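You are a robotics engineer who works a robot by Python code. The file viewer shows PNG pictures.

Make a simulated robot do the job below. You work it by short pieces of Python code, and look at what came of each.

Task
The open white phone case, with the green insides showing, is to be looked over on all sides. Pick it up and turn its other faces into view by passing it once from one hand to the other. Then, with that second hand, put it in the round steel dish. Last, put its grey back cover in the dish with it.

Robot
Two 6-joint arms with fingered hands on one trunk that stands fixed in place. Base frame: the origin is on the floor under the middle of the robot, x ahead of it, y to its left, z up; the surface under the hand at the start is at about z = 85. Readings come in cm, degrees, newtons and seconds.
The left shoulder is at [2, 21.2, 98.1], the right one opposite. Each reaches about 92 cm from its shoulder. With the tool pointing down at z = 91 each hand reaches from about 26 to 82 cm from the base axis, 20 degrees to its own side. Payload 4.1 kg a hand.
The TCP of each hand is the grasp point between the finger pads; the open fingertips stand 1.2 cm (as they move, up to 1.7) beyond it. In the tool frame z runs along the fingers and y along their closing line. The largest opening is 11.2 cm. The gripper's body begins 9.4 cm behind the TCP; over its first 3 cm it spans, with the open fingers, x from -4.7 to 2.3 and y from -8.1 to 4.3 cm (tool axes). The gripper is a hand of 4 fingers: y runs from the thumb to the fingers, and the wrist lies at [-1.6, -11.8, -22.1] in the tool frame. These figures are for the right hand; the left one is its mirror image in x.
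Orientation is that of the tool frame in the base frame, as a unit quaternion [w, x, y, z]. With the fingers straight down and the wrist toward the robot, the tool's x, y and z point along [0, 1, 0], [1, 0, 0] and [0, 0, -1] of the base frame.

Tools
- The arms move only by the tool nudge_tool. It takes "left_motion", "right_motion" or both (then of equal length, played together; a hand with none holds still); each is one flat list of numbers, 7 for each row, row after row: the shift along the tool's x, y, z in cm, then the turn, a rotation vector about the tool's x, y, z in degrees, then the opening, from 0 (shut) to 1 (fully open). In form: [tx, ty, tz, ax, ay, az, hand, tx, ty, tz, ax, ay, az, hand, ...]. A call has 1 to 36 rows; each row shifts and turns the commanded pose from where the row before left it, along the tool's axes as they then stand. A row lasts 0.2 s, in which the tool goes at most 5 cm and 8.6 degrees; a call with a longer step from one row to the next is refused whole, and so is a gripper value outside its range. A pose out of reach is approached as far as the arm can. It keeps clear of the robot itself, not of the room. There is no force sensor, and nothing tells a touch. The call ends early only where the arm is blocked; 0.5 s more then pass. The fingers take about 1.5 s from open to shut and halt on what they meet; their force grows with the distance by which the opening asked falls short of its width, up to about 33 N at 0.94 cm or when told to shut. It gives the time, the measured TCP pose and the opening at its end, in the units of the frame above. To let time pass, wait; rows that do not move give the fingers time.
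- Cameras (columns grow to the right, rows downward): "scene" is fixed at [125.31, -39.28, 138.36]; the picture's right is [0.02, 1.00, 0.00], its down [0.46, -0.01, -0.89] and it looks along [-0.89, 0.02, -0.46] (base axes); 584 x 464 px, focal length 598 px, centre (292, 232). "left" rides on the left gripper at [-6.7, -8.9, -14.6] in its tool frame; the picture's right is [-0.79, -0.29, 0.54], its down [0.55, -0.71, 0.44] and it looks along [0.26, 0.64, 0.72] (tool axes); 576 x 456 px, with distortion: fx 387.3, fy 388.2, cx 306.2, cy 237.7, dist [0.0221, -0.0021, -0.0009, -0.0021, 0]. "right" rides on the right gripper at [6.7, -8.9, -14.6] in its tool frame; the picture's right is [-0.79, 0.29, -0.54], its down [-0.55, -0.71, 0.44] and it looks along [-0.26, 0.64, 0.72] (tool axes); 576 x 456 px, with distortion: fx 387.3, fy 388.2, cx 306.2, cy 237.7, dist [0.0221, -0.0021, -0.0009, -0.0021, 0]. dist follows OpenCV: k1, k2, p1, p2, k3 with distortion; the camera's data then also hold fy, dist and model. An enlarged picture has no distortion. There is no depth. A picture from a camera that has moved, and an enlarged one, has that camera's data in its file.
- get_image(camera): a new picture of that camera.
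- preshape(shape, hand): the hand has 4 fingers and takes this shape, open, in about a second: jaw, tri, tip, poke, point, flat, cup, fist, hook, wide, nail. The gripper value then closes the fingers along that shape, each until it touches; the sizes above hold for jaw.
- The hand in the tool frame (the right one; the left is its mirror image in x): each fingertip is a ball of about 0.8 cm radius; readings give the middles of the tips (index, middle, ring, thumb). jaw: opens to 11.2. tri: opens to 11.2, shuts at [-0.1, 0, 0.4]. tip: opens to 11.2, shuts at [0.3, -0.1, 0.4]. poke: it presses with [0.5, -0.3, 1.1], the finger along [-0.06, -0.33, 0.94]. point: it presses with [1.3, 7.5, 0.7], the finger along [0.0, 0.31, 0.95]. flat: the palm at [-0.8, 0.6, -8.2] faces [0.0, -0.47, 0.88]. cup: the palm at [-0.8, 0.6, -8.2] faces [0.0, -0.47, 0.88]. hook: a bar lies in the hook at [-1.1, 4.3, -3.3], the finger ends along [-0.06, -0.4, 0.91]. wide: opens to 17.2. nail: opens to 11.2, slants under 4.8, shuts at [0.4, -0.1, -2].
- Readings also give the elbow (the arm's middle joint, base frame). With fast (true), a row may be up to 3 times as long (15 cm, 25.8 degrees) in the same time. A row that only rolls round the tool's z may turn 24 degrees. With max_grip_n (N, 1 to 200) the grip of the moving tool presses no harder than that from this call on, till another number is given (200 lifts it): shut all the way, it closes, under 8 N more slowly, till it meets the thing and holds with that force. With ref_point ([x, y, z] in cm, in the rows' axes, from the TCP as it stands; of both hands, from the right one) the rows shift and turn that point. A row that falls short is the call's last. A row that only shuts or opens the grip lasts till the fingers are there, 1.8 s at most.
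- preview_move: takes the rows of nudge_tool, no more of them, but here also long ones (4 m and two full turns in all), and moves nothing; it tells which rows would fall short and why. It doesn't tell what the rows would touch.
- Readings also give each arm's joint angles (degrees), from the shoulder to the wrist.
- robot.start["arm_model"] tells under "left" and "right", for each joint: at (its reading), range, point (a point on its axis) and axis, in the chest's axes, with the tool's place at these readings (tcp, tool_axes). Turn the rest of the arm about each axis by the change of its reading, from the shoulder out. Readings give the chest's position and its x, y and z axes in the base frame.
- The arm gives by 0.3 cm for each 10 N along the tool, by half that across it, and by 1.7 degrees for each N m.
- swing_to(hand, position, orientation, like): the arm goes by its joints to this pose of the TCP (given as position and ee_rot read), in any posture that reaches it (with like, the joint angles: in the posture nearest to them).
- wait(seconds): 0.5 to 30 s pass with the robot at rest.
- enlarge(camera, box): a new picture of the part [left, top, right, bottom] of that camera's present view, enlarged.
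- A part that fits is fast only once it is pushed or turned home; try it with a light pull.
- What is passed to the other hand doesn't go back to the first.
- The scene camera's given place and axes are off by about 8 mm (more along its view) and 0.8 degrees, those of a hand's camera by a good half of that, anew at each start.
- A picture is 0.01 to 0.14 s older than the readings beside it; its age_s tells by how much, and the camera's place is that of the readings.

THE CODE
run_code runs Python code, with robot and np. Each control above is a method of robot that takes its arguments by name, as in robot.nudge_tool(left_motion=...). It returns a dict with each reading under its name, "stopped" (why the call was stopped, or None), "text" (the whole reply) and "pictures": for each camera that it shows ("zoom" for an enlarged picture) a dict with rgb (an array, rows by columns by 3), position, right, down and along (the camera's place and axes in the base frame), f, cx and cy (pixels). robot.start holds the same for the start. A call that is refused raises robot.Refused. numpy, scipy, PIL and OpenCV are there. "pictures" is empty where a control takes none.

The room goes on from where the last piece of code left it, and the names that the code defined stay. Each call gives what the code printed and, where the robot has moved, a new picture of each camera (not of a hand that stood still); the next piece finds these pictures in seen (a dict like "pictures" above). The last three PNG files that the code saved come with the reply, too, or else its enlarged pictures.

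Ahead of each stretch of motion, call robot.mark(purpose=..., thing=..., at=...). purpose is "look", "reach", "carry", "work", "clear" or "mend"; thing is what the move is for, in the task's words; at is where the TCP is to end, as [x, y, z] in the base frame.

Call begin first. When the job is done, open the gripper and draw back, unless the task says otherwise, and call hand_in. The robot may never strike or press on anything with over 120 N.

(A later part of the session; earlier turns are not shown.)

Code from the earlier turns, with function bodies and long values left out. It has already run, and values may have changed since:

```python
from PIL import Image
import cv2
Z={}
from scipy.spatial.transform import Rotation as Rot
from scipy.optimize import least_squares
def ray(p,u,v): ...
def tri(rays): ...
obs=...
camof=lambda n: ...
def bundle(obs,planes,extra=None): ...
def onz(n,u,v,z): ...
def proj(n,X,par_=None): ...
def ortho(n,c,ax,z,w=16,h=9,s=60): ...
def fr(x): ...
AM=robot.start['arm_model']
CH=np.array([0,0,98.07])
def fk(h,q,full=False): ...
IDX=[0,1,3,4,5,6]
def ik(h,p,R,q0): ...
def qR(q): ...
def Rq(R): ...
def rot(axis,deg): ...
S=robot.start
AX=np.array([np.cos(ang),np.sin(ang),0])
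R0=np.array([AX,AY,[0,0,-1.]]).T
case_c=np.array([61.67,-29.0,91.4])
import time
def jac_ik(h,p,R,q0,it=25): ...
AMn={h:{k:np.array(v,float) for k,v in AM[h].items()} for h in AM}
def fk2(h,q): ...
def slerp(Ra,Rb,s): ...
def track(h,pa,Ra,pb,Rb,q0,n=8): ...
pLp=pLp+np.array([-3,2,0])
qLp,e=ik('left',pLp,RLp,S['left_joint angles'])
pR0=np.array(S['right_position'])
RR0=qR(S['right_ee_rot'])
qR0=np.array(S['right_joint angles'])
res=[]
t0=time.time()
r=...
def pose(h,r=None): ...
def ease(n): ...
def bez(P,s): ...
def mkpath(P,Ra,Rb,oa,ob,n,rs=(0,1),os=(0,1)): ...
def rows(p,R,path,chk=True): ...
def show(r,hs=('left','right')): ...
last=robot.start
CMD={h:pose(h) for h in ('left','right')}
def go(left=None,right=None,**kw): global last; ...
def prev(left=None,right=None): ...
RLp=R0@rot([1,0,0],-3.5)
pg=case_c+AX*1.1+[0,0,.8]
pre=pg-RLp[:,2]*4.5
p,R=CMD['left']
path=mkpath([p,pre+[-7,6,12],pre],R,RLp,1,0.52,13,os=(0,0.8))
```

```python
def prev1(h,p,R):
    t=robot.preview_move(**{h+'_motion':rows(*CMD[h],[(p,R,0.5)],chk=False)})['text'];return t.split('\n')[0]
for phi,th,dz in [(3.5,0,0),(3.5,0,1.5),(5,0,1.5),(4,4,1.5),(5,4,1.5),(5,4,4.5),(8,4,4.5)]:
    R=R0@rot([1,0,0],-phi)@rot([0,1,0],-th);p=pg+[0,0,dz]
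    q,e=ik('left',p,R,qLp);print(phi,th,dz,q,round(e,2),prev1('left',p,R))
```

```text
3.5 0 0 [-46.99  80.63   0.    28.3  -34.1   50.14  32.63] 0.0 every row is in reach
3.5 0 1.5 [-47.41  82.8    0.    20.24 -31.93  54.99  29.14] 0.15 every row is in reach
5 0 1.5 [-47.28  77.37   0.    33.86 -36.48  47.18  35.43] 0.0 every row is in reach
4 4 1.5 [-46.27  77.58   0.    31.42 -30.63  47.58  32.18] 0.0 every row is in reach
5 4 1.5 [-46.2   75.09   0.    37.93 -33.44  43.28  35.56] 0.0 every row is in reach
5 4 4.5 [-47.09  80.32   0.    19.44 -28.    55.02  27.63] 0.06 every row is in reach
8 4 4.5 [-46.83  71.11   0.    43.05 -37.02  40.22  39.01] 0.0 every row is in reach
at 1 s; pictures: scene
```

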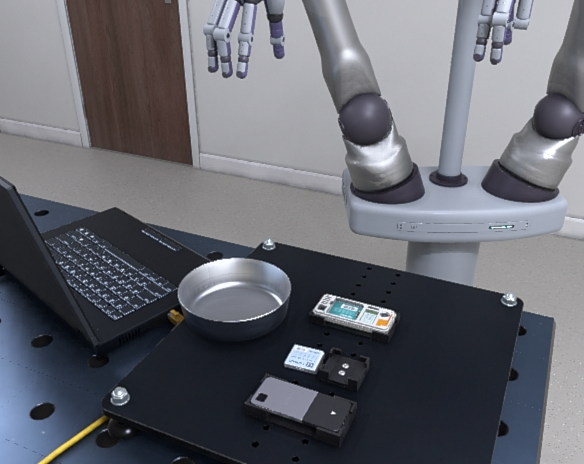

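```python
RLg=R0@rot([1,0,0],-4.5)@rot([0,1,0],-2)
RLpre=R0@rot([1,0,0],-7.5)@rot([0,1,0],-2)
pre=pg-RLpre[:,2]*4.0
p,R=CMD['left']
path=mkpath([p,pre+[-8,7,10],pre],R,RLpre,1,0.52,13,os=(0,0.8))
prev(left=path+[(pg,RLg,0.52)])
robot.mark(purpose='reach',thing='open white phone case',at=[float(x) for x in pg])
go(left=path)
Z['l2']=robot.enlarge(camera='left',box=[170,190,470,430])['pictures']['zoom']
Z['s2']=robot.enlarge(camera='scene',box=[290,225,430,345])['pictures']['zoom']
```

```text
every row is in reach
left fingertips at the last pose, as now bent (base frame): [[67.2, -31.7, 92.3], [68.3, -29.7, 92.3], [61.4, -24.5, 95.6], [56.3, -25.3, 91.5]]
t 4.0 stopped None
left [61.79, -27.77, 96.19] [0.066, 0.843, 0.533, 0.019] w 5.72 [[-0.91, 3.61, 0.47], [1.03, 3.69, 0.5], [2.66, -2.12, -4.46], [0.02, -3.87, 0.29]] [-47.1, 70.2, 0.0, 46.5, -40.0, 39.7, 41.5]
 err [ 0.06 -0.11  0.03] [-0.22  0.04 -0.07]
at 4 s; pictures: scene, left, 027_zoom.png, 028_zoom.png
```

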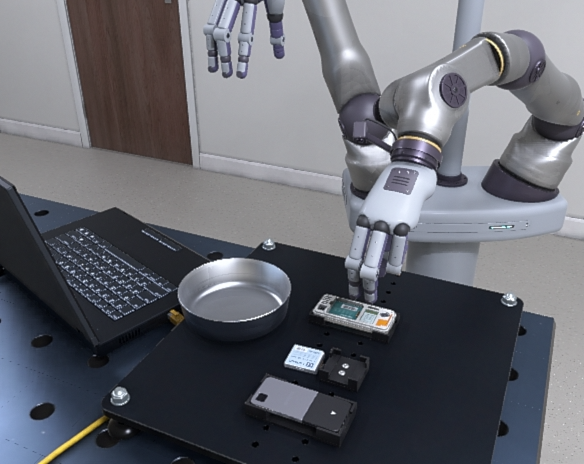

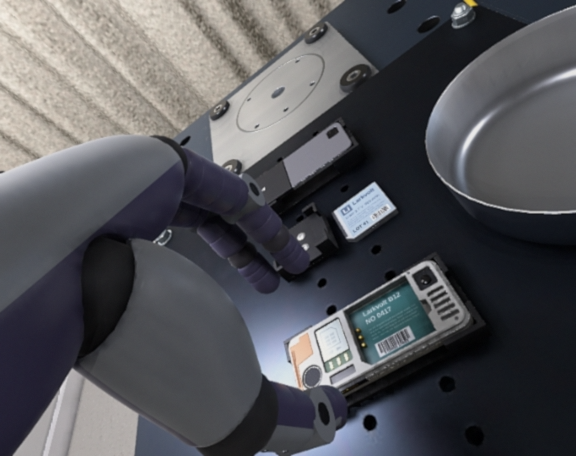

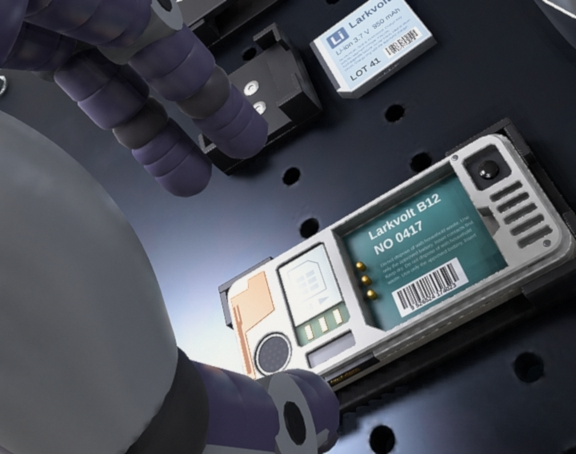

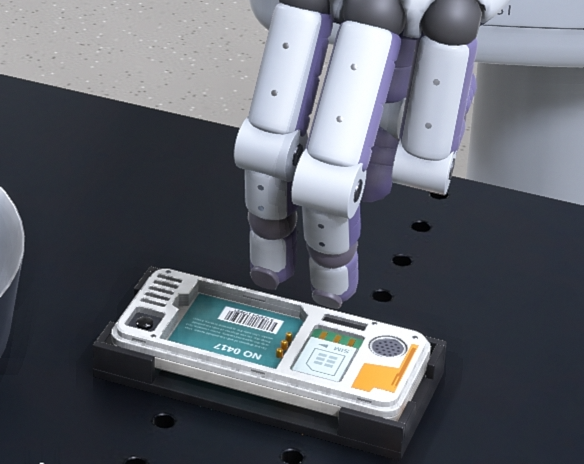

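```python
Z['l2f']=seen['left']
Z['l2a']=robot.enlarge(camera='left',box=[380,245,490,345])['pictures']['zoom']
Z['l2b']=robot.enlarge(camera='left',box=[250,110,410,260])['pictures']['zoom']
Z['l2c']=robot.enlarge(camera='left',box=[275,300,405,420])['pictures']['zoom']
```

```text
at 4 s; pictures: 030_zoom.png, 031_zoom.png, 032_zoom.png
```

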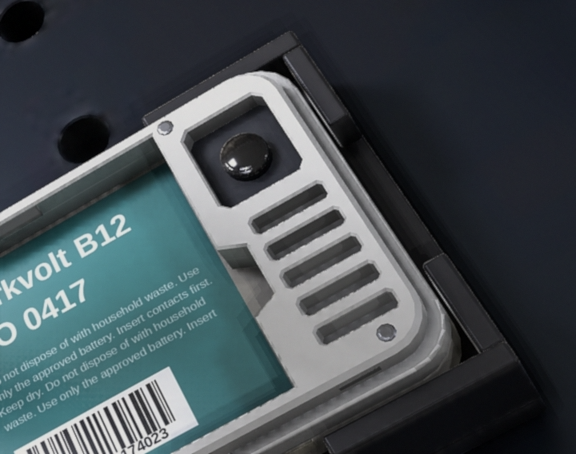

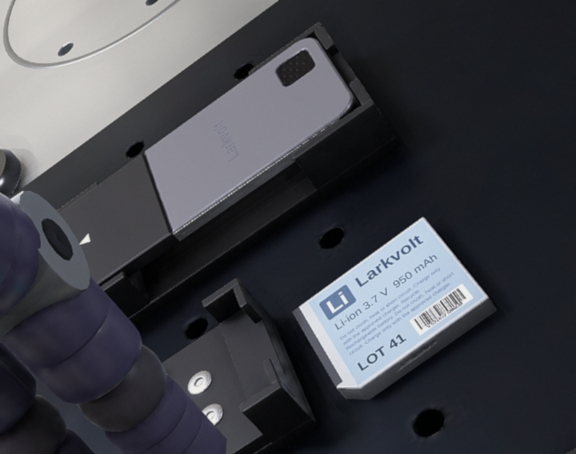

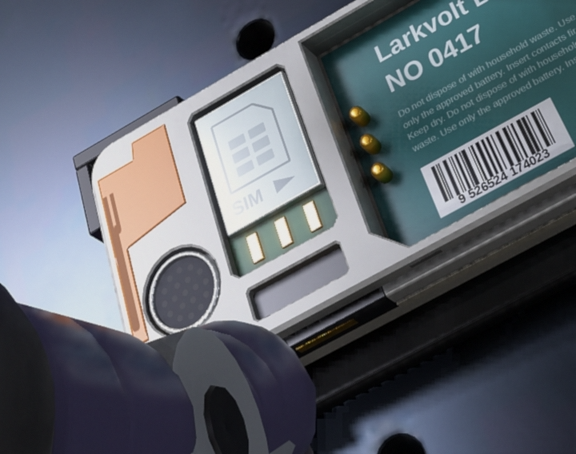

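```python
add={'scr_grill':('l2a',386,332),'scr_cam':('l2a',165,127),'lens':('l2a',245,156),'h6':('l2a',83,138),'h5':('l2b',429,423),
'h3':('l2b',332,238),'h4':('l2b',196,326),'ns2':('l2b',200,382),'win':('l2b',295,68),'seamA':('l2b',175,233),'seamB':('l2b',145,152),
'h7':('l2c',255,38),'pin3':('l2c',358,115),'pin1':('l2c',380,172),'spk':('l2c',183,291),'h8':('l2',291,176)}
for k,v in add.items(): obs[k]=obs[k]+[v]
for k in ('bolt_fr','bolt_nr','bolt_nl'): obs.pop(k,None)
par,P,corr=bundle(obs,[['h3','h4','h5','h6','h7','h8']])
def tips(h,r=None):
    r=r or last;p,R=pose(h,r);return p+np.array(r[h+'_fingertips'])@R.T
def draw(n,pts,rad=0.8,segs=()):
    im=Z[n]['rgb'].copy()
    for X in pts:
        uv=proj(n,X);d=np.dot(X-Z[n]['position'],Z[n]['along'])
        cv2.circle(im,(int(uv[0]),int(uv[1])),int(rad*Z[n]['f']/d),(255,0,0),1)
    for A,B in segs:
        a=proj(n,A);b=proj(n,B);cv2.line(im,(int(a[0]),int(a[1])),(int(b[0]),int(b[1])),(0,255,0),1)
    return im
Image.fromarray(np.hstack([draw('l2',tips('left')),draw('s2',tips('left'))[:454]])).save('t.png')
Image.fromarray(np.vstack([ortho(n,[61.8,-29],AX,P['scr_grill'][2],h=8) for n in ('s_case','l2')])).save('o1.png')
```

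```text
scr_grill [ 57.95 -32.57  91.58] [0.03 0.03 0.02 0.  ]
scr_cam [ 61.71 -33.34  91.62] [0.03 0.02 0.01]
lens [ 60.78 -33.58  91.32] [0.01 0.03 0.01 0.  ]
spk [ 62.56 -25.43  91.45] [0.03 0.05 0.01]
pin1 [ 61.36 -28.64  91.16] [0.01 0.02 0.01 0.  ]
pin3 [ 62.3  -29.08  91.12] [0.02 0.03 0.   0.  ]
tri [ 79.66 -33.61  91.39] [0.01 0.02 0.01]
win [ 77.18 -41.22  91.35] [0.01 0.03 0.03 0.02]
ns1 [ 71.19 -31.41  90.47] [0.04 0.   0.03]
ns2 [ 72.38 -31.97  90.44] [0.02 0.02 0.01 0.  ]
seamA [ 76.47 -35.04  91.27] [0.01 0.04 0.02 0.01]
seamB [ 80.53 -36.96  91.29] [0.02 0.04 0.02 0.03]
h3 [ 73.05 -37.46  89.6 ] [0.02 0.02 0.01 0.03]
h4 [ 75.03 -33.36  89.62] [0.01 0.03 0.04 0.04]
h5 [ 66.29 -34.18  89.62] [0.01 0.03 0.01 0.01 0.02 0.03]
h6 [ 64.04 -33.11  89.62] [0.   0.02 0.  ]
h7 [ 66.01 -29.01  89.62] [0.02 0.   0.  ]
h8 [ 68.25 -30.09  89.62] [0.02 0.01 0.03 0.03 0.01]
[[ 0.38  0.52 -0.61 -0.8   0.05  0.1 ]
 [ 0.07 -0.28 -0.42 -0.27  0.63  0.26]
 [-0.14 -0.    0.46 -0.54  0.04  0.09]]
at 4 s; pictures: t.png, o1.png
```

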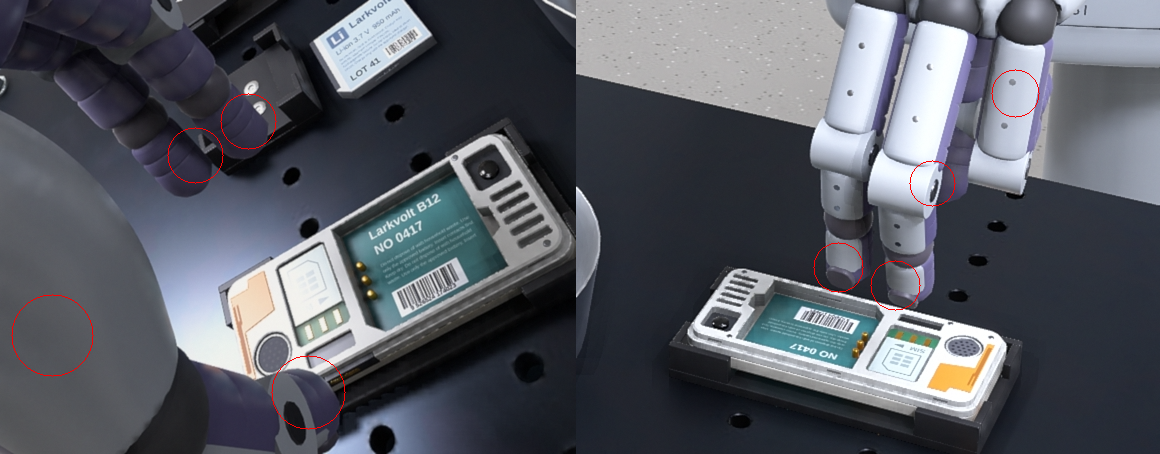

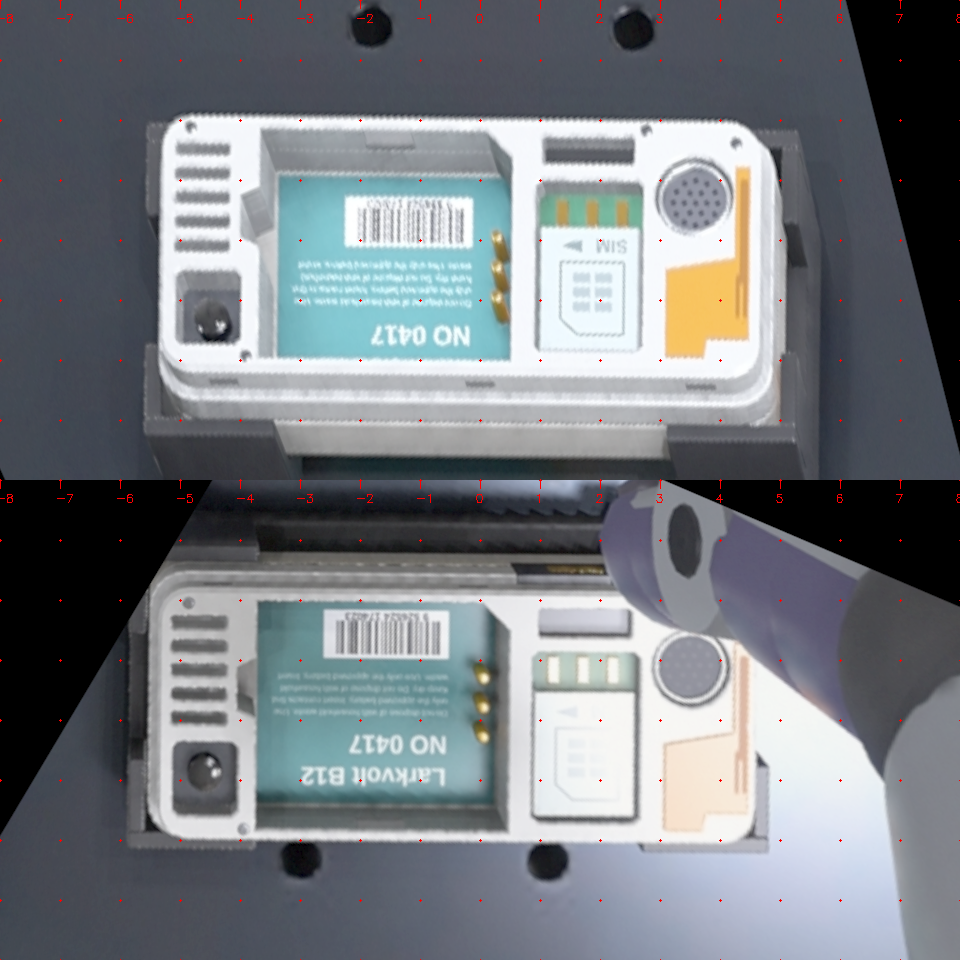

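```python
Z['l2t']=robot.enlarge(camera='left',box=[230,225,330,305])['pictures']['zoom']
Z['s2t']=robot.enlarge(camera='scene',box=[320,255,410,325])['pictures']['zoom']
Z['s2r']=robot.enlarge(camera='scene',box=[200,20,295,90])['pictures']['zoom']
Z['r0t']=robot.enlarge(camera='right',box=[290,175,400,265])['pictures']['zoom']
a=np.hstack([draw('l2t',tips('left')),draw('s2t',tips('left'))[:454]])
b=np.hstack([draw('r0t',tips('right')),draw('s2r',tips('right'))[:454]])
Image.fromarray(np.vstack([a,b])).save('t.png')
print(a.shape)
for n,h in (('l2t','left'),('s2t','left'),('r0t','right'),('s2r','right')): print(n,proj(n,tips(h)))
```

```text
(454, 1160, 3)
l2t [[ 398.07  163.69]
 [ 239.48  267.7 ]
 [-187.43  804.46]
 [ 577.71  975.77]]
s2t [[209.68 259.03]
 [305.05 289.17]
 [506.38 -33.  ]
 [367.94 117.24]]
r0t [[ 154.4   185.31]
 [ 315.57  288.05]
 [ 488.76  382.65]
 [-159.41 1471.7 ]]
s2r [[243.02 359.17]
 [153.44 349.61]
 [ 68.8  320.35]
 [468.62 239.11]]
at 4 s; pictures: t.png
```

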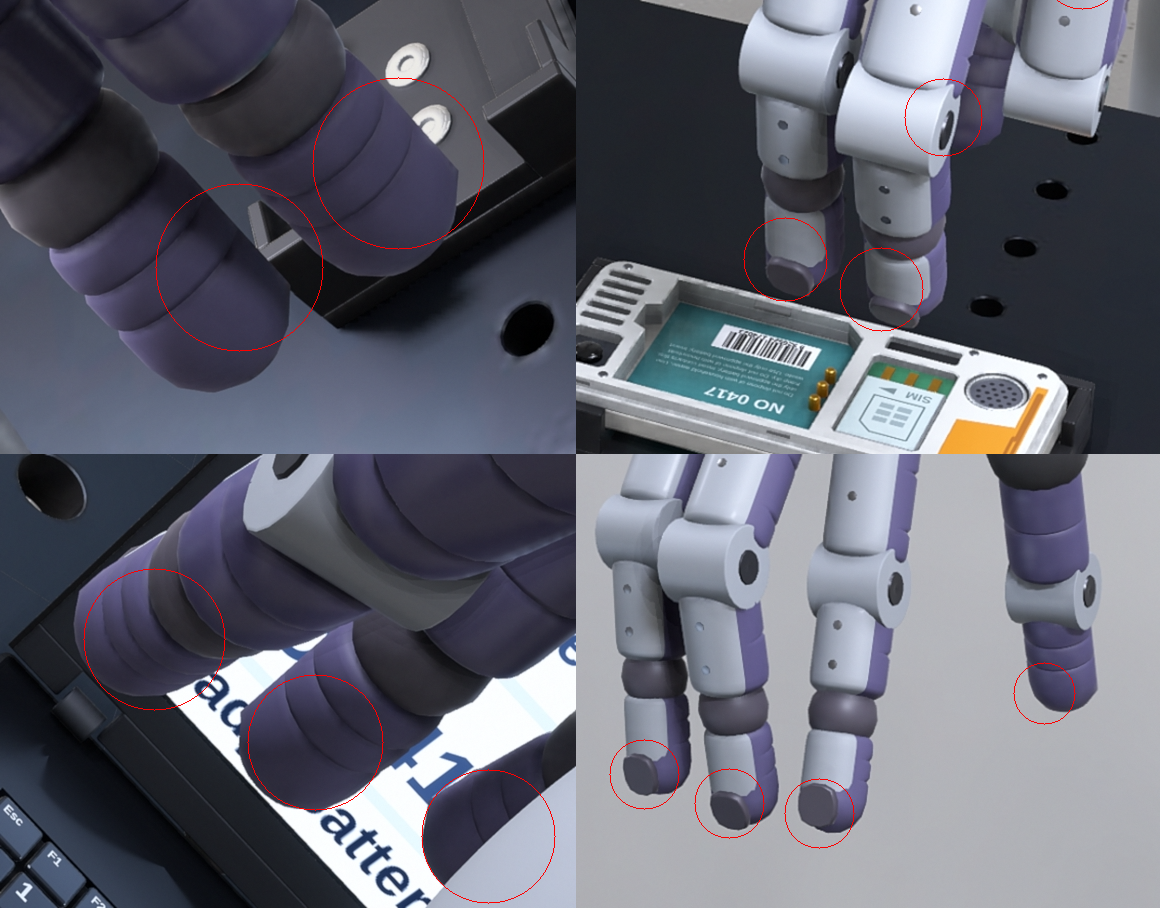

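```python
TL=tips('left');TR=tips('right')
known=[('l2t',378,196,TL[0]),('l2t',210,312,TL[1]),('s2t',227,252,TL[0]),('s2t',328,283,TL[1]),('s2t',392,110,TL[3]),
('r0t',143,174,TR[0]),('r0t',314,286,TR[1]),('r0t',489,384,TR[2]),('s2r',256,345,TR[0]),('s2r',168,341,TR[1]),('s2r',81,308,TR[2]),('s2r',487,226,TR[3])]
def vkey(n): return tuple(np.round(Z[n]['position'],1))
def bundle2(obs,planes,known,verbose=True):
    names=list(obs)
    X0=np.array([tri([ray(Z[n],u,w) for n,u,w in obs[k]])[0] for k in names])
    views=sorted({vkey(n) for k in names for n,_,_ in obs[k] if n[0]!='s'});nv=len(views)
    RC={}
    def loc(n,u,w):
        if (n,u,w) not in RC:
            p=Z[n];o,d=ray(p,u,w);B=np.array([p['right'],p['down'],p['along']]).T
            RC[(n,u,w)]=(o,B,np.linalg.solve(B,d),'slr'.index(n[0]),views.index(vkey(n)) if vkey(n) in views else -1)
        return RC[(n,u,w)]
    def cr(n,u,w,x,vn=True):
        o,B,dl,i,j=loc(n,u,w);t=x[6*i:6*i+3];r_=x[6*i+3:6*i+6]
        if j>=0 and vn: t=t+x[18+6*j:21+6*j];r_=r_+x[21+6*j:24+6*j]
        return o+B@t,B@cv2.Rodrigues(np.radians(r_))[0]@dl
    def f(x):
        X=x[18+6*nv:].reshape(-1,3);R=[]
        for j,k in enumerate(names):
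            for n,u,w in obs[k]:
                o,d=cr(n,u,w,x);v=X[j]-o;v=v/np.linalg.norm(v)
                R+=list((v-d)/max(1.2/Z[n]['f'],0.3/500))
        for n,u,w,K in known:
            o,d=cr(n,u,w,x,False);v=K-o;R+=list((v-d*(v@d))/(0.08 if n[0]!='s' else 0.13))
        R+=list(x[:18]/np.array([.5,.5,.9,.5,.5,.5]+[.28]*12))
        R+=list(x[18:18+6*nv]/np.tile([.05,.05,.05,.1,.1,.1],nv))
        for pl in planes:
            z=np.array([X[names.index(k),2] for k in pl]);R+=list((z-z.mean())/0.02)
        return np.array(R)
    s=least_squares(f,np.r_[np.zeros(18+6*nv),X0.ravel()],loss='soft_l1',f_scale=2)
    X=s.x[18+6*nv:].reshape(-1,3);C=np.linalg.inv(s.jac.T@s.jac);sd=np.sqrt(np.diag(C))[18+6*nv:].reshape(-1,3)
    if verbose:
        for j,k in enumerate(names): print(k,X[j],sd[j],np.array([np.linalg.norm(np.cross(X[j]-o,d)) for o,d in [cr(n,u,w,s.x) for n,u,w in obs[k]]]))
        print(s.x[:18+6*nv].reshape(-1,6))
        print(np.array([np.linalg.norm(np.cross(K-o,d)) for (o,d),K in [(cr(n,u,w,s.x,False),K) for n,u,w,K in known]]))
    return s.x[:18],dict(zip(names,X))
planes=[['h3','h4','h5','h6','h7','h8'],['scr_grill','scr_cam'],['seamA','seamB']]
par,P=bundle2(obs,planes,known)
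Image.fromarray(np.vstack([ortho(n,[61.7,-29],AX,P['scr_grill'][2],h=8) for n in ('s_case','l2')])).save('o1.png')
```

```text
scr_grill [ 58.12 -32.97  91.52] [0.08 0.06 0.08] [0.04 0.03 0.02 0.  ]
scr_cam [ 61.9  -33.75  91.53] [0.09 0.06 0.08] [0.04 0.01 0.01]
lens [ 60.94 -33.98  91.27] [0.08 0.06 0.08] [0.01 0.03 0.01 0.  ]
spk [ 62.7  -25.85  91.4 ] [0.09 0.06 0.08] [0.04 0.06 0.01]
pin1 [ 61.52 -29.05  91.11] [0.09 0.06 0.08] [0.02 0.03 0.02 0.  ]
pin3 [ 62.45 -29.5   91.07] [0.09 0.06 0.08] [0.02 0.02 0.   0.  ]
tri [ 79.75 -33.98  91.41] [0.11 0.08 0.09] [0.01 0.01 0.01]
win [ 77.29 -41.56  91.38] [0.1  0.07 0.09] [0.   0.03 0.03 0.02]
ns1 [ 71.31 -31.81  90.46] [0.1  0.07 0.09] [0.04 0.   0.03]
ns2 [ 72.5  -32.36  90.43] [0.1  0.07 0.09] [0.03 0.02 0.01 0.  ]
seamA [ 76.57 -35.41  91.29] [0.1  0.07 0.09] [0.01 0.03 0.03 0.02]
seamB [ 80.64 -37.32  91.3 ] [0.11 0.08 0.09] [0.02 0.03 0.02 0.03]
h3 [ 73.19 -37.83  89.6 ] [0.1  0.07 0.08] [0.01 0.02 0.01 0.02]
h4 [ 75.15 -33.74  89.61] [0.1  0.07 0.08] [0.01 0.02 0.04 0.04]
h5 [ 66.43 -34.57  89.6 ] [0.09 0.06 0.08] [0.01 0.02 0.01 0.01 0.01 0.02]
h6 [ 64.18 -33.5   89.6 ] [0.08 0.06 0.08] [0.01 0.02 0.  ]
h7 [ 66.14 -29.42  89.6 ] [0.09 0.06 0.08] [0.   0.01 0.  ]
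h8 [ 68.38 -30.49  89.61] [0.09 0.06 0.08] [0.01 0.01 0.03 0.02 0.01]
[[ 0.15  0.5  -0.35 -0.93 -0.05  0.12]
 [ 0.34 -0.54 -0.16 -0.13  0.48  0.14]
 [-0.05  0.13  0.97 -0.26  0.1   0.13]
 [ 0.02  0.01  0.01 -0.03  0.05  0.04]
 [ 0.   -0.01  0.01 -0.01  0.02  0.02]
 [-0.01 -0.   -0.01 -0.02  0.   -0.02]]
[0.04 0.09 0.06 0.04 0.08 0.07 0.04 0.02 0.08 0.05 0.06 0.09]
at 4 s; pictures: o1.png
```

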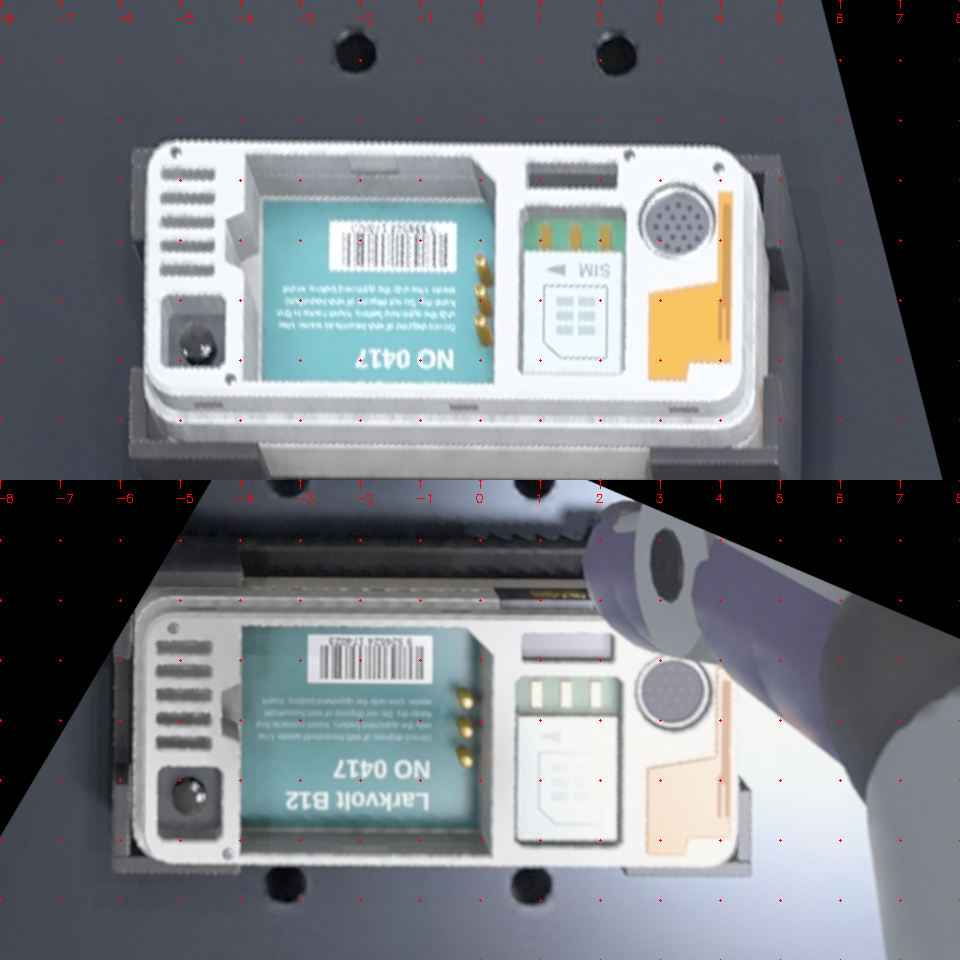

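```python
ang=np.radians(64.4);AX=np.array([np.cos(ang),np.sin(ang),0]);AY=np.cross(AX,[0,0,1.]);R0=np.array([AX,AY,[0,0,-1.]]).T
case_c=np.array([61.78,-29.70,91.52])
def plane(n,c,e1,e2,w=14,h=4,s=70):
    U,V=np.meshgrid((np.arange(int(w*s))-w*s/2)/s,(np.arange(int(h*s))-h*s/2)/s)
    X=np.array(c)+U[...,None]*e1+V[...,None]*e2
    uv=proj(n,X.reshape(-1,3)).reshape(*U.shape,2).astype(np.float32)
    im=cv2.remap(Z[n]['rgb'],uv[...,0],uv[...,1],cv2.INTER_LINEAR)
    im=(255*(im/255.)**0.6).astype(np.uint8)
    for k in range(-int(w//2),int(w//2)+1):
        x=int(w*s/2+k*s);cv2.putText(im,str(k),(x-5,14),0,0.4,(255,0,0))
        for m in np.arange(-(h//2),h//2+.1,0.5):
            cv2.circle(im,(x,int(h*s/2+m*s)),2 if m==0 else 1,(255,0,0),-1)
    return im
DN=np.array([0,0,-1.])
c=case_c*[1,1,0]+[0,0,91]
Image.fromarray(np.vstack([plane('s_case',c+2.22*AY,AX,DN),plane('l2',c-2.22*AY,AX,DN),plane('l_case',c-2.22*AY,AX,DN),plane('r_case',c-2.22*AY,AX,DN)])).save('o1.png')
```

```text
at 4 s; pictures: o1.png
```

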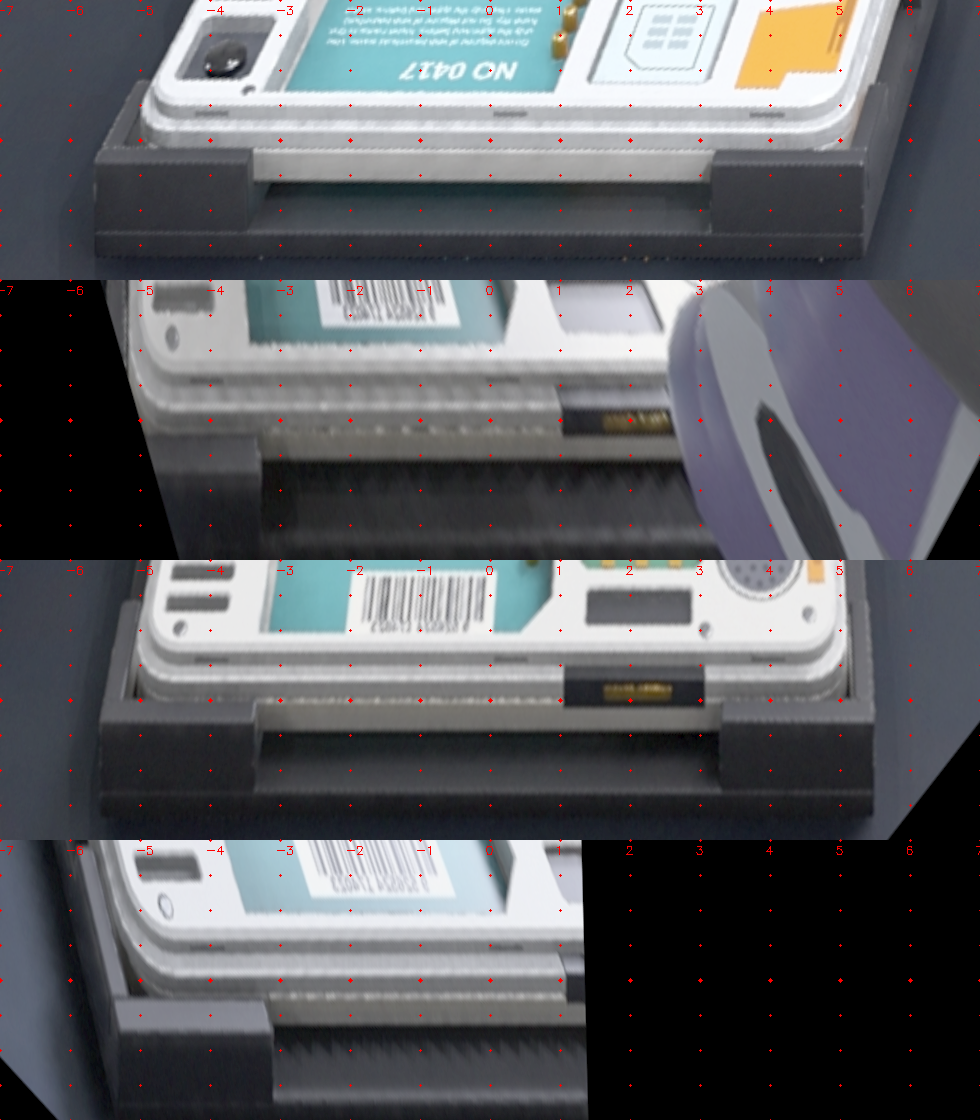

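```python
RLg=R0@rot([1,0,0],-4.0)@rot([0,1,0],-2)
pg=case_c*[1,1,0]+AX*1.2+AY*0.07+[0,0,91.25]
p,R=CMD['left']
path=mkpath([p,pg+[-.1,.05,2.0],pg],R,RLg,0.52,0.52,5)
print(pg,ik('left',pg,RLg,qLp),ik('left',pg+[0,0,1],RLg,qLp))
prev(left=path+[(pg+[0,0,1],RLg,.5)])
t=robot.preview_move(left_motion=rows(*CMD['left'],path+[(pg+[0,0,1],RLg,.5)]))['text']
if 'every row is in reach' in t:
    robot.mark(purpose='reach',thing='open white phone case',at=[float(x) for x in pg])
    go(left=path)
    print(tips('left'),(tips('left')-case_c)@R0)
    Z['l3']=robot.enlarge(camera='left',box=[200,200,480,430])['pictures']['zoom']
    Z['s3']=robot.enlarge(camera='scene',box=[300,270,410,355])['pictures']['zoom']
```

```text
[ 62.36 -28.65  91.25] (array([-46.43,  81.15,   0.  ,  28.85, -32.69,  47.54,  32.58]), np.float64(1.9949512551655785e-14)) (array([-46.76,  84.03,   0.  ,  19.97, -30.23,  52.75,  28.88]), np.float64(0.03647168660762887))
every row is in reach
left fingertips at the last pose, as now bent (base frame): [[65.1, -31.0, 92.1], [66.1, -29.2, 92.0], [61.3, -25.0, 96.5], [58.9, -27.0, 91.7]]
t 5.5 stopped None
left [62.31, -28.62, 91.12] [0.04, 0.847, 0.53, 0.002] w 5.72 [[-0.91, 3.61, 0.47], [1.03, 3.69, 0.5], [2.66, -2.12, -4.46], [0.02, -3.87, 0.29]] [-46.3, 80.2, 0.0, 31.1, -32.9, 46.3, 33.2]
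 err [-0.05  0.03 -0.13] [-0.22  0.1  -0.27]
[[ 65.17 -31.04  90.94]
 [ 66.1  -29.33  90.84]
 [ 61.37 -25.02  95.31]
 [ 58.86 -26.94  90.56]] [[ 0.26  3.64  0.58]
 [ 2.2   3.73  0.68]
 [ 4.05 -2.4  -3.79]
 [ 1.23 -3.83  0.96]]
at 5 s; pictures: scene, left, 040_zoom.png, 041_zoom.png
```

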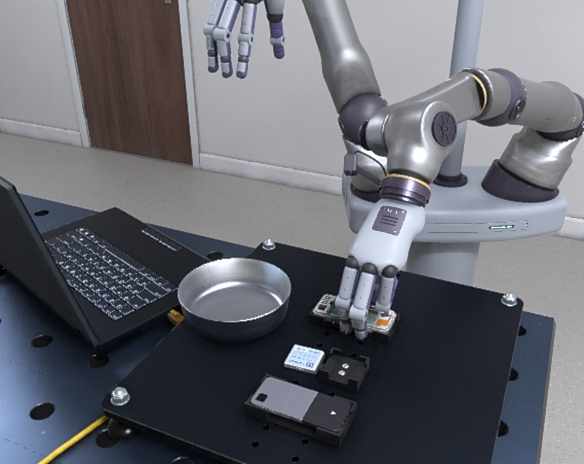

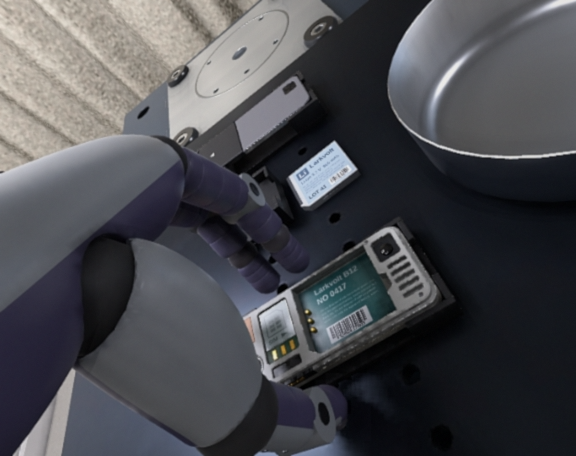

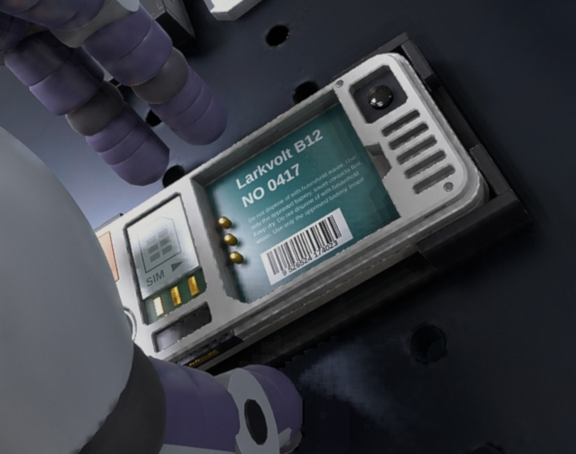

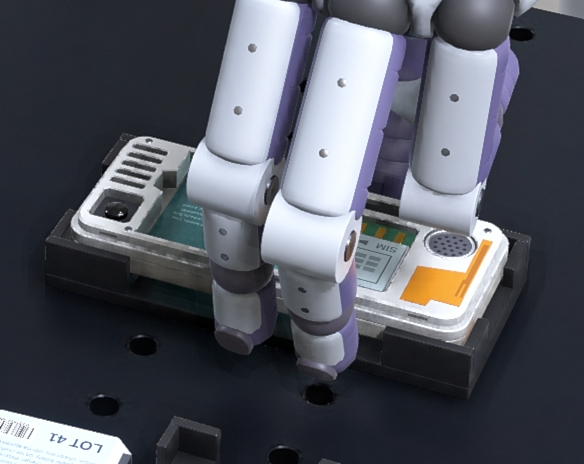

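```python
go(left=[(*CMD['left'],0.0)],max_grip_n=15)
print((tips('left')-case_c)@R0)
Z['l4']=robot.enlarge(camera='left',box=[200,200,480,430])['pictures']['zoom']
Z['s4']=robot.enlarge(camera='scene',box=[300,270,410,355])['pictures']['zoom']
```

```text
t 7.0 stopped None
left [62.25, -28.5, 91.36] [0.04, 0.847, 0.53, 0.002] w 3.96 [[-0.83, 2.53, 0.35], [1.2, 2.64, 0.38], [2.67, -2.3, -5.3], [-0.09, -2.97, 0.34]] [-46.4, 80.1, 0.0, 31.3, -33.0, 46.2, 33.3]
 err [-0.11  0.15  0.11] [-0.22  0.1  -0.27]
[[ 0.43  2.45  0.3 ]
 [ 2.46  2.57  0.4 ]
 [ 4.17 -2.74 -4.86]
 [ 1.19 -3.03  0.7 ]]
at 7 s; pictures: scene, left, 044_zoom.png, 045_zoom.png
```

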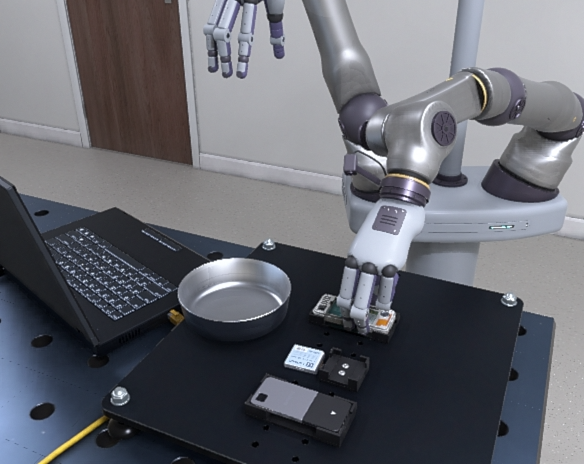

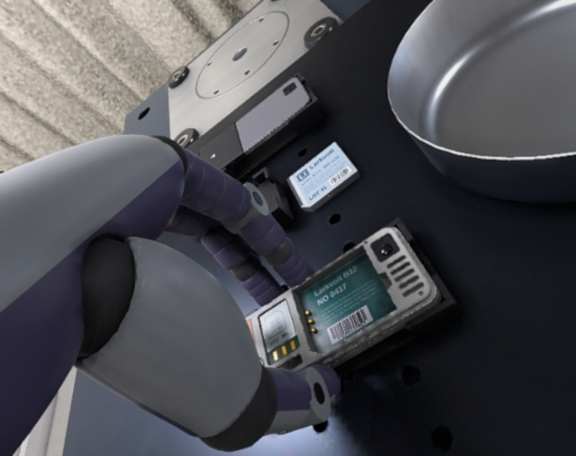

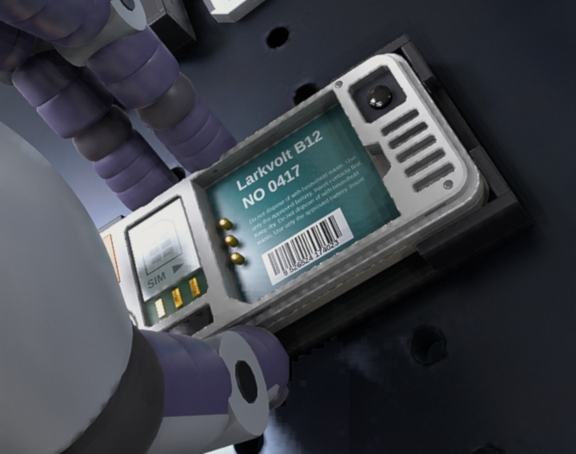

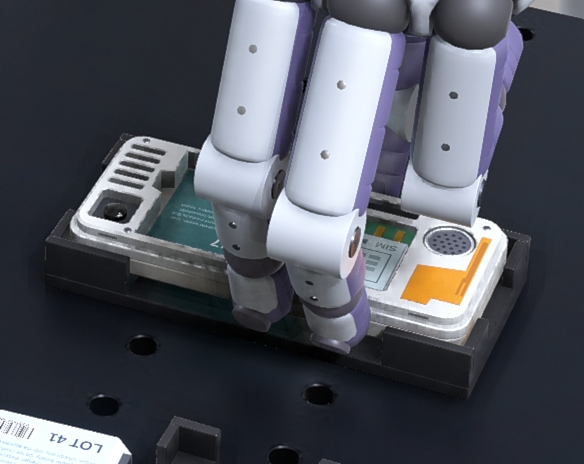

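```python
pg,RLg=CMD['left']
RL1=R0@rot([1,0,0],-6)@rot([0,1,0],-4)
p1=pg+[-3.2,2.2,6.5]
path=[(pg+[0,0,.4],RLg,0),(pg+[-.02,.02,1.0],RLg,0),(pg+[-.4,.3,2.2],slerp(RLg,RL1,.25),0),(pg+[-1.4,1.0,3.9],slerp(RLg,RL1,.6),0),(pg+[-2.6,1.8,5.6],slerp(RLg,RL1,.9),0),(p1,RL1,0)]
t=robot.preview_move(left_motion=rows(*CMD['left'],path))['text'];print(t)
if 'every row is in reach' in t:
    robot.mark(purpose='carry',thing='open white phone case',at=[float(x) for x in p1])
    go(left=path)
    Z['l5']=robot.enlarge(camera='left',box=[200,200,480,430])['pictures']['zoom']
    Z['s5']=robot.enlarge(camera='scene',box=[310,220,440,320])['pictures']['zoom']
```

```text
every row is in reach
left fingertips at the last pose, as now bent (base frame): [[61.1, -28.3, 97.7], [61.9, -26.6, 97.5], [57.9, -22.4, 102.6], [56.5, -25.2, 97.2]]
t 8.7 stopped None
left [58.94, -26.41, 97.69] [0.062, 0.846, 0.53, -0.004] w 3.87 [[-0.83, 2.53, 0.35], [1.2, 2.64, 0.38], [2.66, -2.51, -6.18], [-0.09, -2.97, 0.34]] [-47.7, 63.0, 0.0, 57.8, -39.9, 37.0, 44.5]
 err [-0.22  0.04 -0.06] [-0.06  0.28 -0.07]
at 9 s; pictures: scene, left, 049_zoom.png, 050_zoom.png
```

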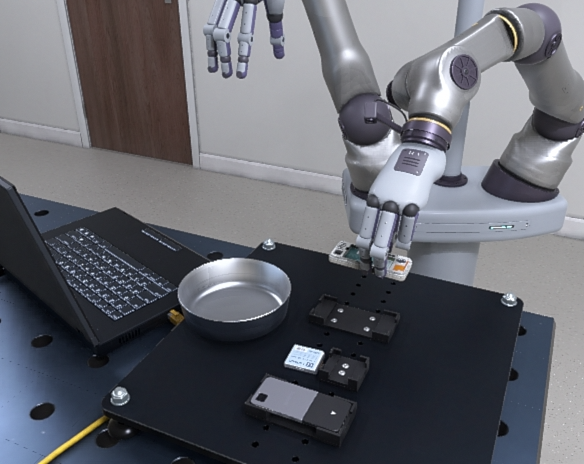

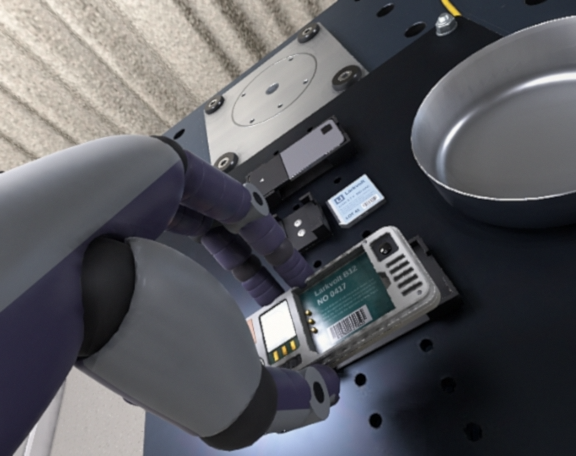

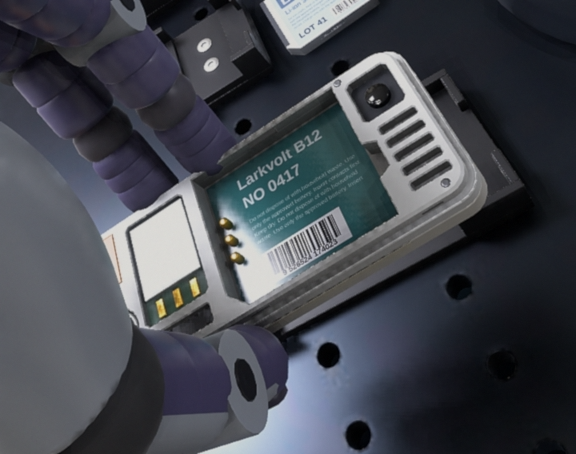

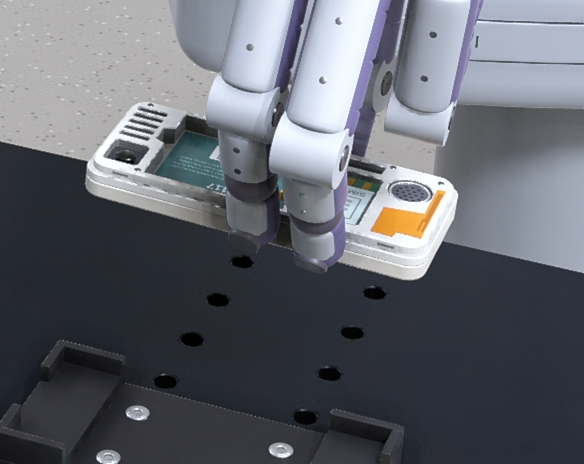

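```python
prel=RLg.T@(case_c-pg);Rrel=RLg.T@R0
def caseframe(az,el,roll):
    c=np.array([np.cos(np.radians(az))*np.cos(np.radians(el)),np.sin(np.radians(az))*np.cos(np.radians(el)),np.sin(np.radians(el))])
    b0=np.cross([0,0,1.],c);b0/=np.linalg.norm(b0);b=rot(c,roll)@b0
    return np.array([np.cross(b,c),b,c]).T
FL=np.diag([-1.,1,-1])
gR=np.array([-2.8,0.12,1.09])
def dishfit():
    s=least_squares(fr,[62,-45,94,7],loss='soft_l1',f_scale=0.05);return s.x
dish=dishfit();print('dish',dish)
qL=np.array(last['left_joint angles']);qR_=np.array(last['right_joint angles'])
for pos,az,el,roll in [([52,-15,109],-95,8,-60),([54,-17,108],-95,5,-55),([52,-15,109],-90,0,-60),([54,-17,108],-100,10,-60),([54,-17,108],-95,10,-45)]:
    RC=caseframe(az,el,roll);pc=np.array(pos,float)
    RLh=RC@Rrel.T;pLh=pc-RLh@prel
    RRh=RC@FL;pRh=pc+RC@gR
    QL,EL=track('left',*CMD['left'],pLh,RLh,qL,8)
    QR,ER=track('right',*CMD['right'],pRh-RRh[:,2]*7,RRh,qR_,8)
    q2,e2=jac_ik('right',pRh,RRh,QR[-1])
    QD,ED=track('right',pRh,RRh,np.array([dish[0],dish[1],98])+2.8*AX,R0,q2,8)
    print(pos,az,el,roll,'L',QL[-1],round(EL,2),'R',QR[-1],q2,round(ER,2),'D',QD[-1],round(ED,2),np.abs(QD[:,5]).min(),
      [round(np.degrees(Rot.from_matrix(a@b.T).magnitude())) for a,b in ((RLh,CMD['left'][1]),(RRh,CMD['right'][1]),(RRh,R0))])
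```

```text
dish [ 59.39 -45.61  93.82   7.48]
[52, -15, 109] -95 8 -60 L [-27.97  33.59   0.    90.38  57.53  31.53  55.11] 0.0 R [ 8.21 19.6   0.   75.77 31.13 68.11 58.25] [ 0.05 19.36  0.   83.01 30.69 57.96 61.98] 0.0 D [  7.25  25.15   0.    92.31 -55.32  32.8   52.19] 0.02 32.79826093502061 [119, 88, 89]
[54, -17, 108] -95 5 -55 L [-29.6   37.29   0.    86.7   55.82  27.29  52.85] 0.0 R [12.9  23.31  0.   72.51 37.26 68.41 48.97] [ 4.92 22.37  0.   80.14 37.42 58.3  51.43] 0.0 D [  7.25  25.15   0.    92.31 -55.32  32.8   52.19] 0.02 32.79800971370089 [114, 89, 90]
[52, -15, 109] -90 0 -60 L [-34.39  30.86   0.    93.68  36.32  22.73  78.4 ] 0.0 R [12.78 25.85  0.   70.2  40.07 75.72 50.94] [ 4.82 23.84  0.   78.49 40.67 65.86 52.98] 0.0 D [  7.25  25.15   0.    92.31 -55.32  32.8   52.19] 0.01 32.79781551454847 [117, 94, 95]
[54, -17, 108] -100 10 -60 L [-26.28  40.38   0.    81.23  57.66  38.92  53.52] 0.01 R [ 8.99 19.35  0.   76.16 28.6  64.4  61.16] [ 1.   19.93  0.   82.59 27.7  54.5  65.4 ] 0.0 D [  7.25  25.15   0.    92.31 -55.32  32.8   52.19] 0.01 32.79831791183548 [118, 88, 90]
[54, -17, 108] -95 10 -45 L [-24.75  38.66   0.    90.83  86.84  27.8   14.36] 0.01 R [11.33 19.85  0.   76.38 36.7  61.99 40.25] [ 3.35 19.46  0.   84.24 36.87 51.32 42.44] 0.0 D [  7.25  25.15   0.    92.31 -55.32  32.8   52.19] 0.01 32.79804917180649 [113, 82, 83]
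at 9 s; pictures: none, as the robot has not moved
```

```python
RC=caseframe(-100,10,-55);pc=np.array([54,-16,108.])
RLh=RC@Rrel.T;pLh=pc-RLh@prel
RRh=RC@FL;pRh=pc+RC@gR
pRpre=pRh-RRh[:,2]*6
n=18
pl,Rl=CMD['left'];pr,Rr=CMD['right']
pathL=mkpath([pl,pl+[-3,3,7],pLh],Rl,RLh,0,0,n)
pathR=mkpath([pr,pRpre-RRh[:,2]*8+[0,0,2],pRpre],Rr,RRh,1,0.55,n,os=(0.2,0.9))
q1,q2=qL,qR_
box=np.array([[x,y,z] for x in (-5.2,0,5.2) for y in (-7,0,7) for z in (1.2,-5,-10,-15)])
for (a,A,_),(b,B,_) in zip(pathL,pathR):
    q1,e1=jac_ik('left',a,A,q1);q2,e2=jac_ik('right',b,B,q2)
    XA=a+box@A.T;XB=b+box@B.T
    print(q1,q2,round(e1+e2,2),round(np.linalg.norm(XA[:,None]-XB[None],axis=2).min(),1),round(XA[:,2].min(),1),round(XB[:,2].min(),1))
t=robot.preview_move(left_motion=rows(*CMD['left'],pathL),right_motion=rows(*CMD['right'],pathR))['text'];print(t)
```

```text
[-47.57  62.99   0.    57.12 -38.48  37.32  44.18] [ -7.81 -11.19   0.    99.84 -42.2   64.62  41.14] 0.01 15.5 95.6 117.0
[-47.1   62.52   0.    55.59 -33.64  38.64  43.31] [ -7.51  -8.89   0.    97.38 -39.57  65.1   42.14] 0.0 14.5 96.0 116.2
[-46.21  61.62   0.    53.83 -26.77  40.49  42.8 ] [ -6.91  -5.44   0.    93.54 -35.32  65.84  43.58] 0.0 13.4 96.6 115.0
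[-45.1   60.47   0.    52.82 -20.29  42.01  43.15] [ -6.15  -2.04   0.    89.63 -30.78  66.59  44.97] 0.0 12.1 96.9 113.7
[-43.85  59.11   0.    52.68 -14.32  43.    44.08] [ -5.29   1.11   0.    85.96 -26.2   67.3   46.31] 0.0 10.8 96.8 112.4
[-42.51  57.57   0.    53.34  -8.62  43.46  45.35] [ -4.35   3.99   0.    82.62 -21.62  67.91  47.66] 0.0 9.7 96.7 111.2
[-41.09  55.88   0.    54.67  -3.01  43.45  46.72] [ -3.36   6.59   0.    79.7  -17.04  68.36  49.05] 0.0 8.4 96.7 110.0
[-39.61  54.1    0.    56.56   2.63  43.03  48.01] [ -2.32   8.89   0.    77.28 -12.47  68.59  50.48] 0.0 7.6 96.6 108.9
[-38.08  52.27   0.    58.88   8.4   42.32  49.1 ] [-1.26 10.9   0.   75.43 -7.89 68.53 51.93] 0.0 6.5 96.7 107.8
[-36.5   50.42   0.    61.52  14.39  41.4   49.88] [-0.18 12.6   0.   74.2  -3.3  68.15 53.35] 0.0 5.1 96.7 106.8
[-34.88  48.59   0.    64.41  20.67  40.38  50.26] [ 0.9  14.01  0.   73.59  1.33 67.42 54.67] 0.0 4.4 96.8 105.9
[-33.22  46.8    0.    67.49  27.27  39.35  50.19] [ 1.98 15.15  0.   73.62  6.02 66.35 55.83] 0.0 4.4 97.0 105.0
[-31.52  45.08   0.    70.72  34.24  38.4   49.62] [ 3.06 16.03  0.   74.24 10.82 64.96 56.72] 0.0 3.8 97.2 104.2
[-29.77  43.42   0.    74.09  41.58  37.6   48.55] [ 4.12 16.69  0.   75.42 15.77 63.31 57.29] 0.0 3.2 97.6 103.5
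[-27.98  41.85   0.    77.6   49.28  37.04  46.97] [ 5.18 17.18  0.   77.08 20.91 61.48 57.43] 0.0 3.2 98.0 102.9
[-26.25  40.44   0.    81.08  56.89  36.78  45.05] [ 6.18 17.51  0.   79.05 26.03 59.65 57.11] 0.0 3.6 97.4 102.3
[-25.14  39.59   0.    83.35  61.81  36.78  43.65] [ 6.81 17.67  0.   80.48 29.4  58.48 56.66] 0.0 4.1 96.8 102.0
[-24.77  39.31   0.    84.12  63.45  36.8   43.18] [ 7.02 17.71  0.   80.97 30.55 58.1  56.47] 0.01 4.1 96.6 101.9
every row is in reach
left fingertips at the last pose, as now bent (base frame): [[55.0, -17.0, 105.7], [53.4, -17.0, 104.6], [49.9, -9.6, 107.0], [51.3, -16.0, 109.7]]
right fingertips at the last pose, as now bent (base frame): [[59.6, -24.2, 106.2], [57.7, -24.1, 104.9], [55.8, -24.4, 103.6], [51.7, -21.3, 115.9]]
at 9 s; pictures: scene
```

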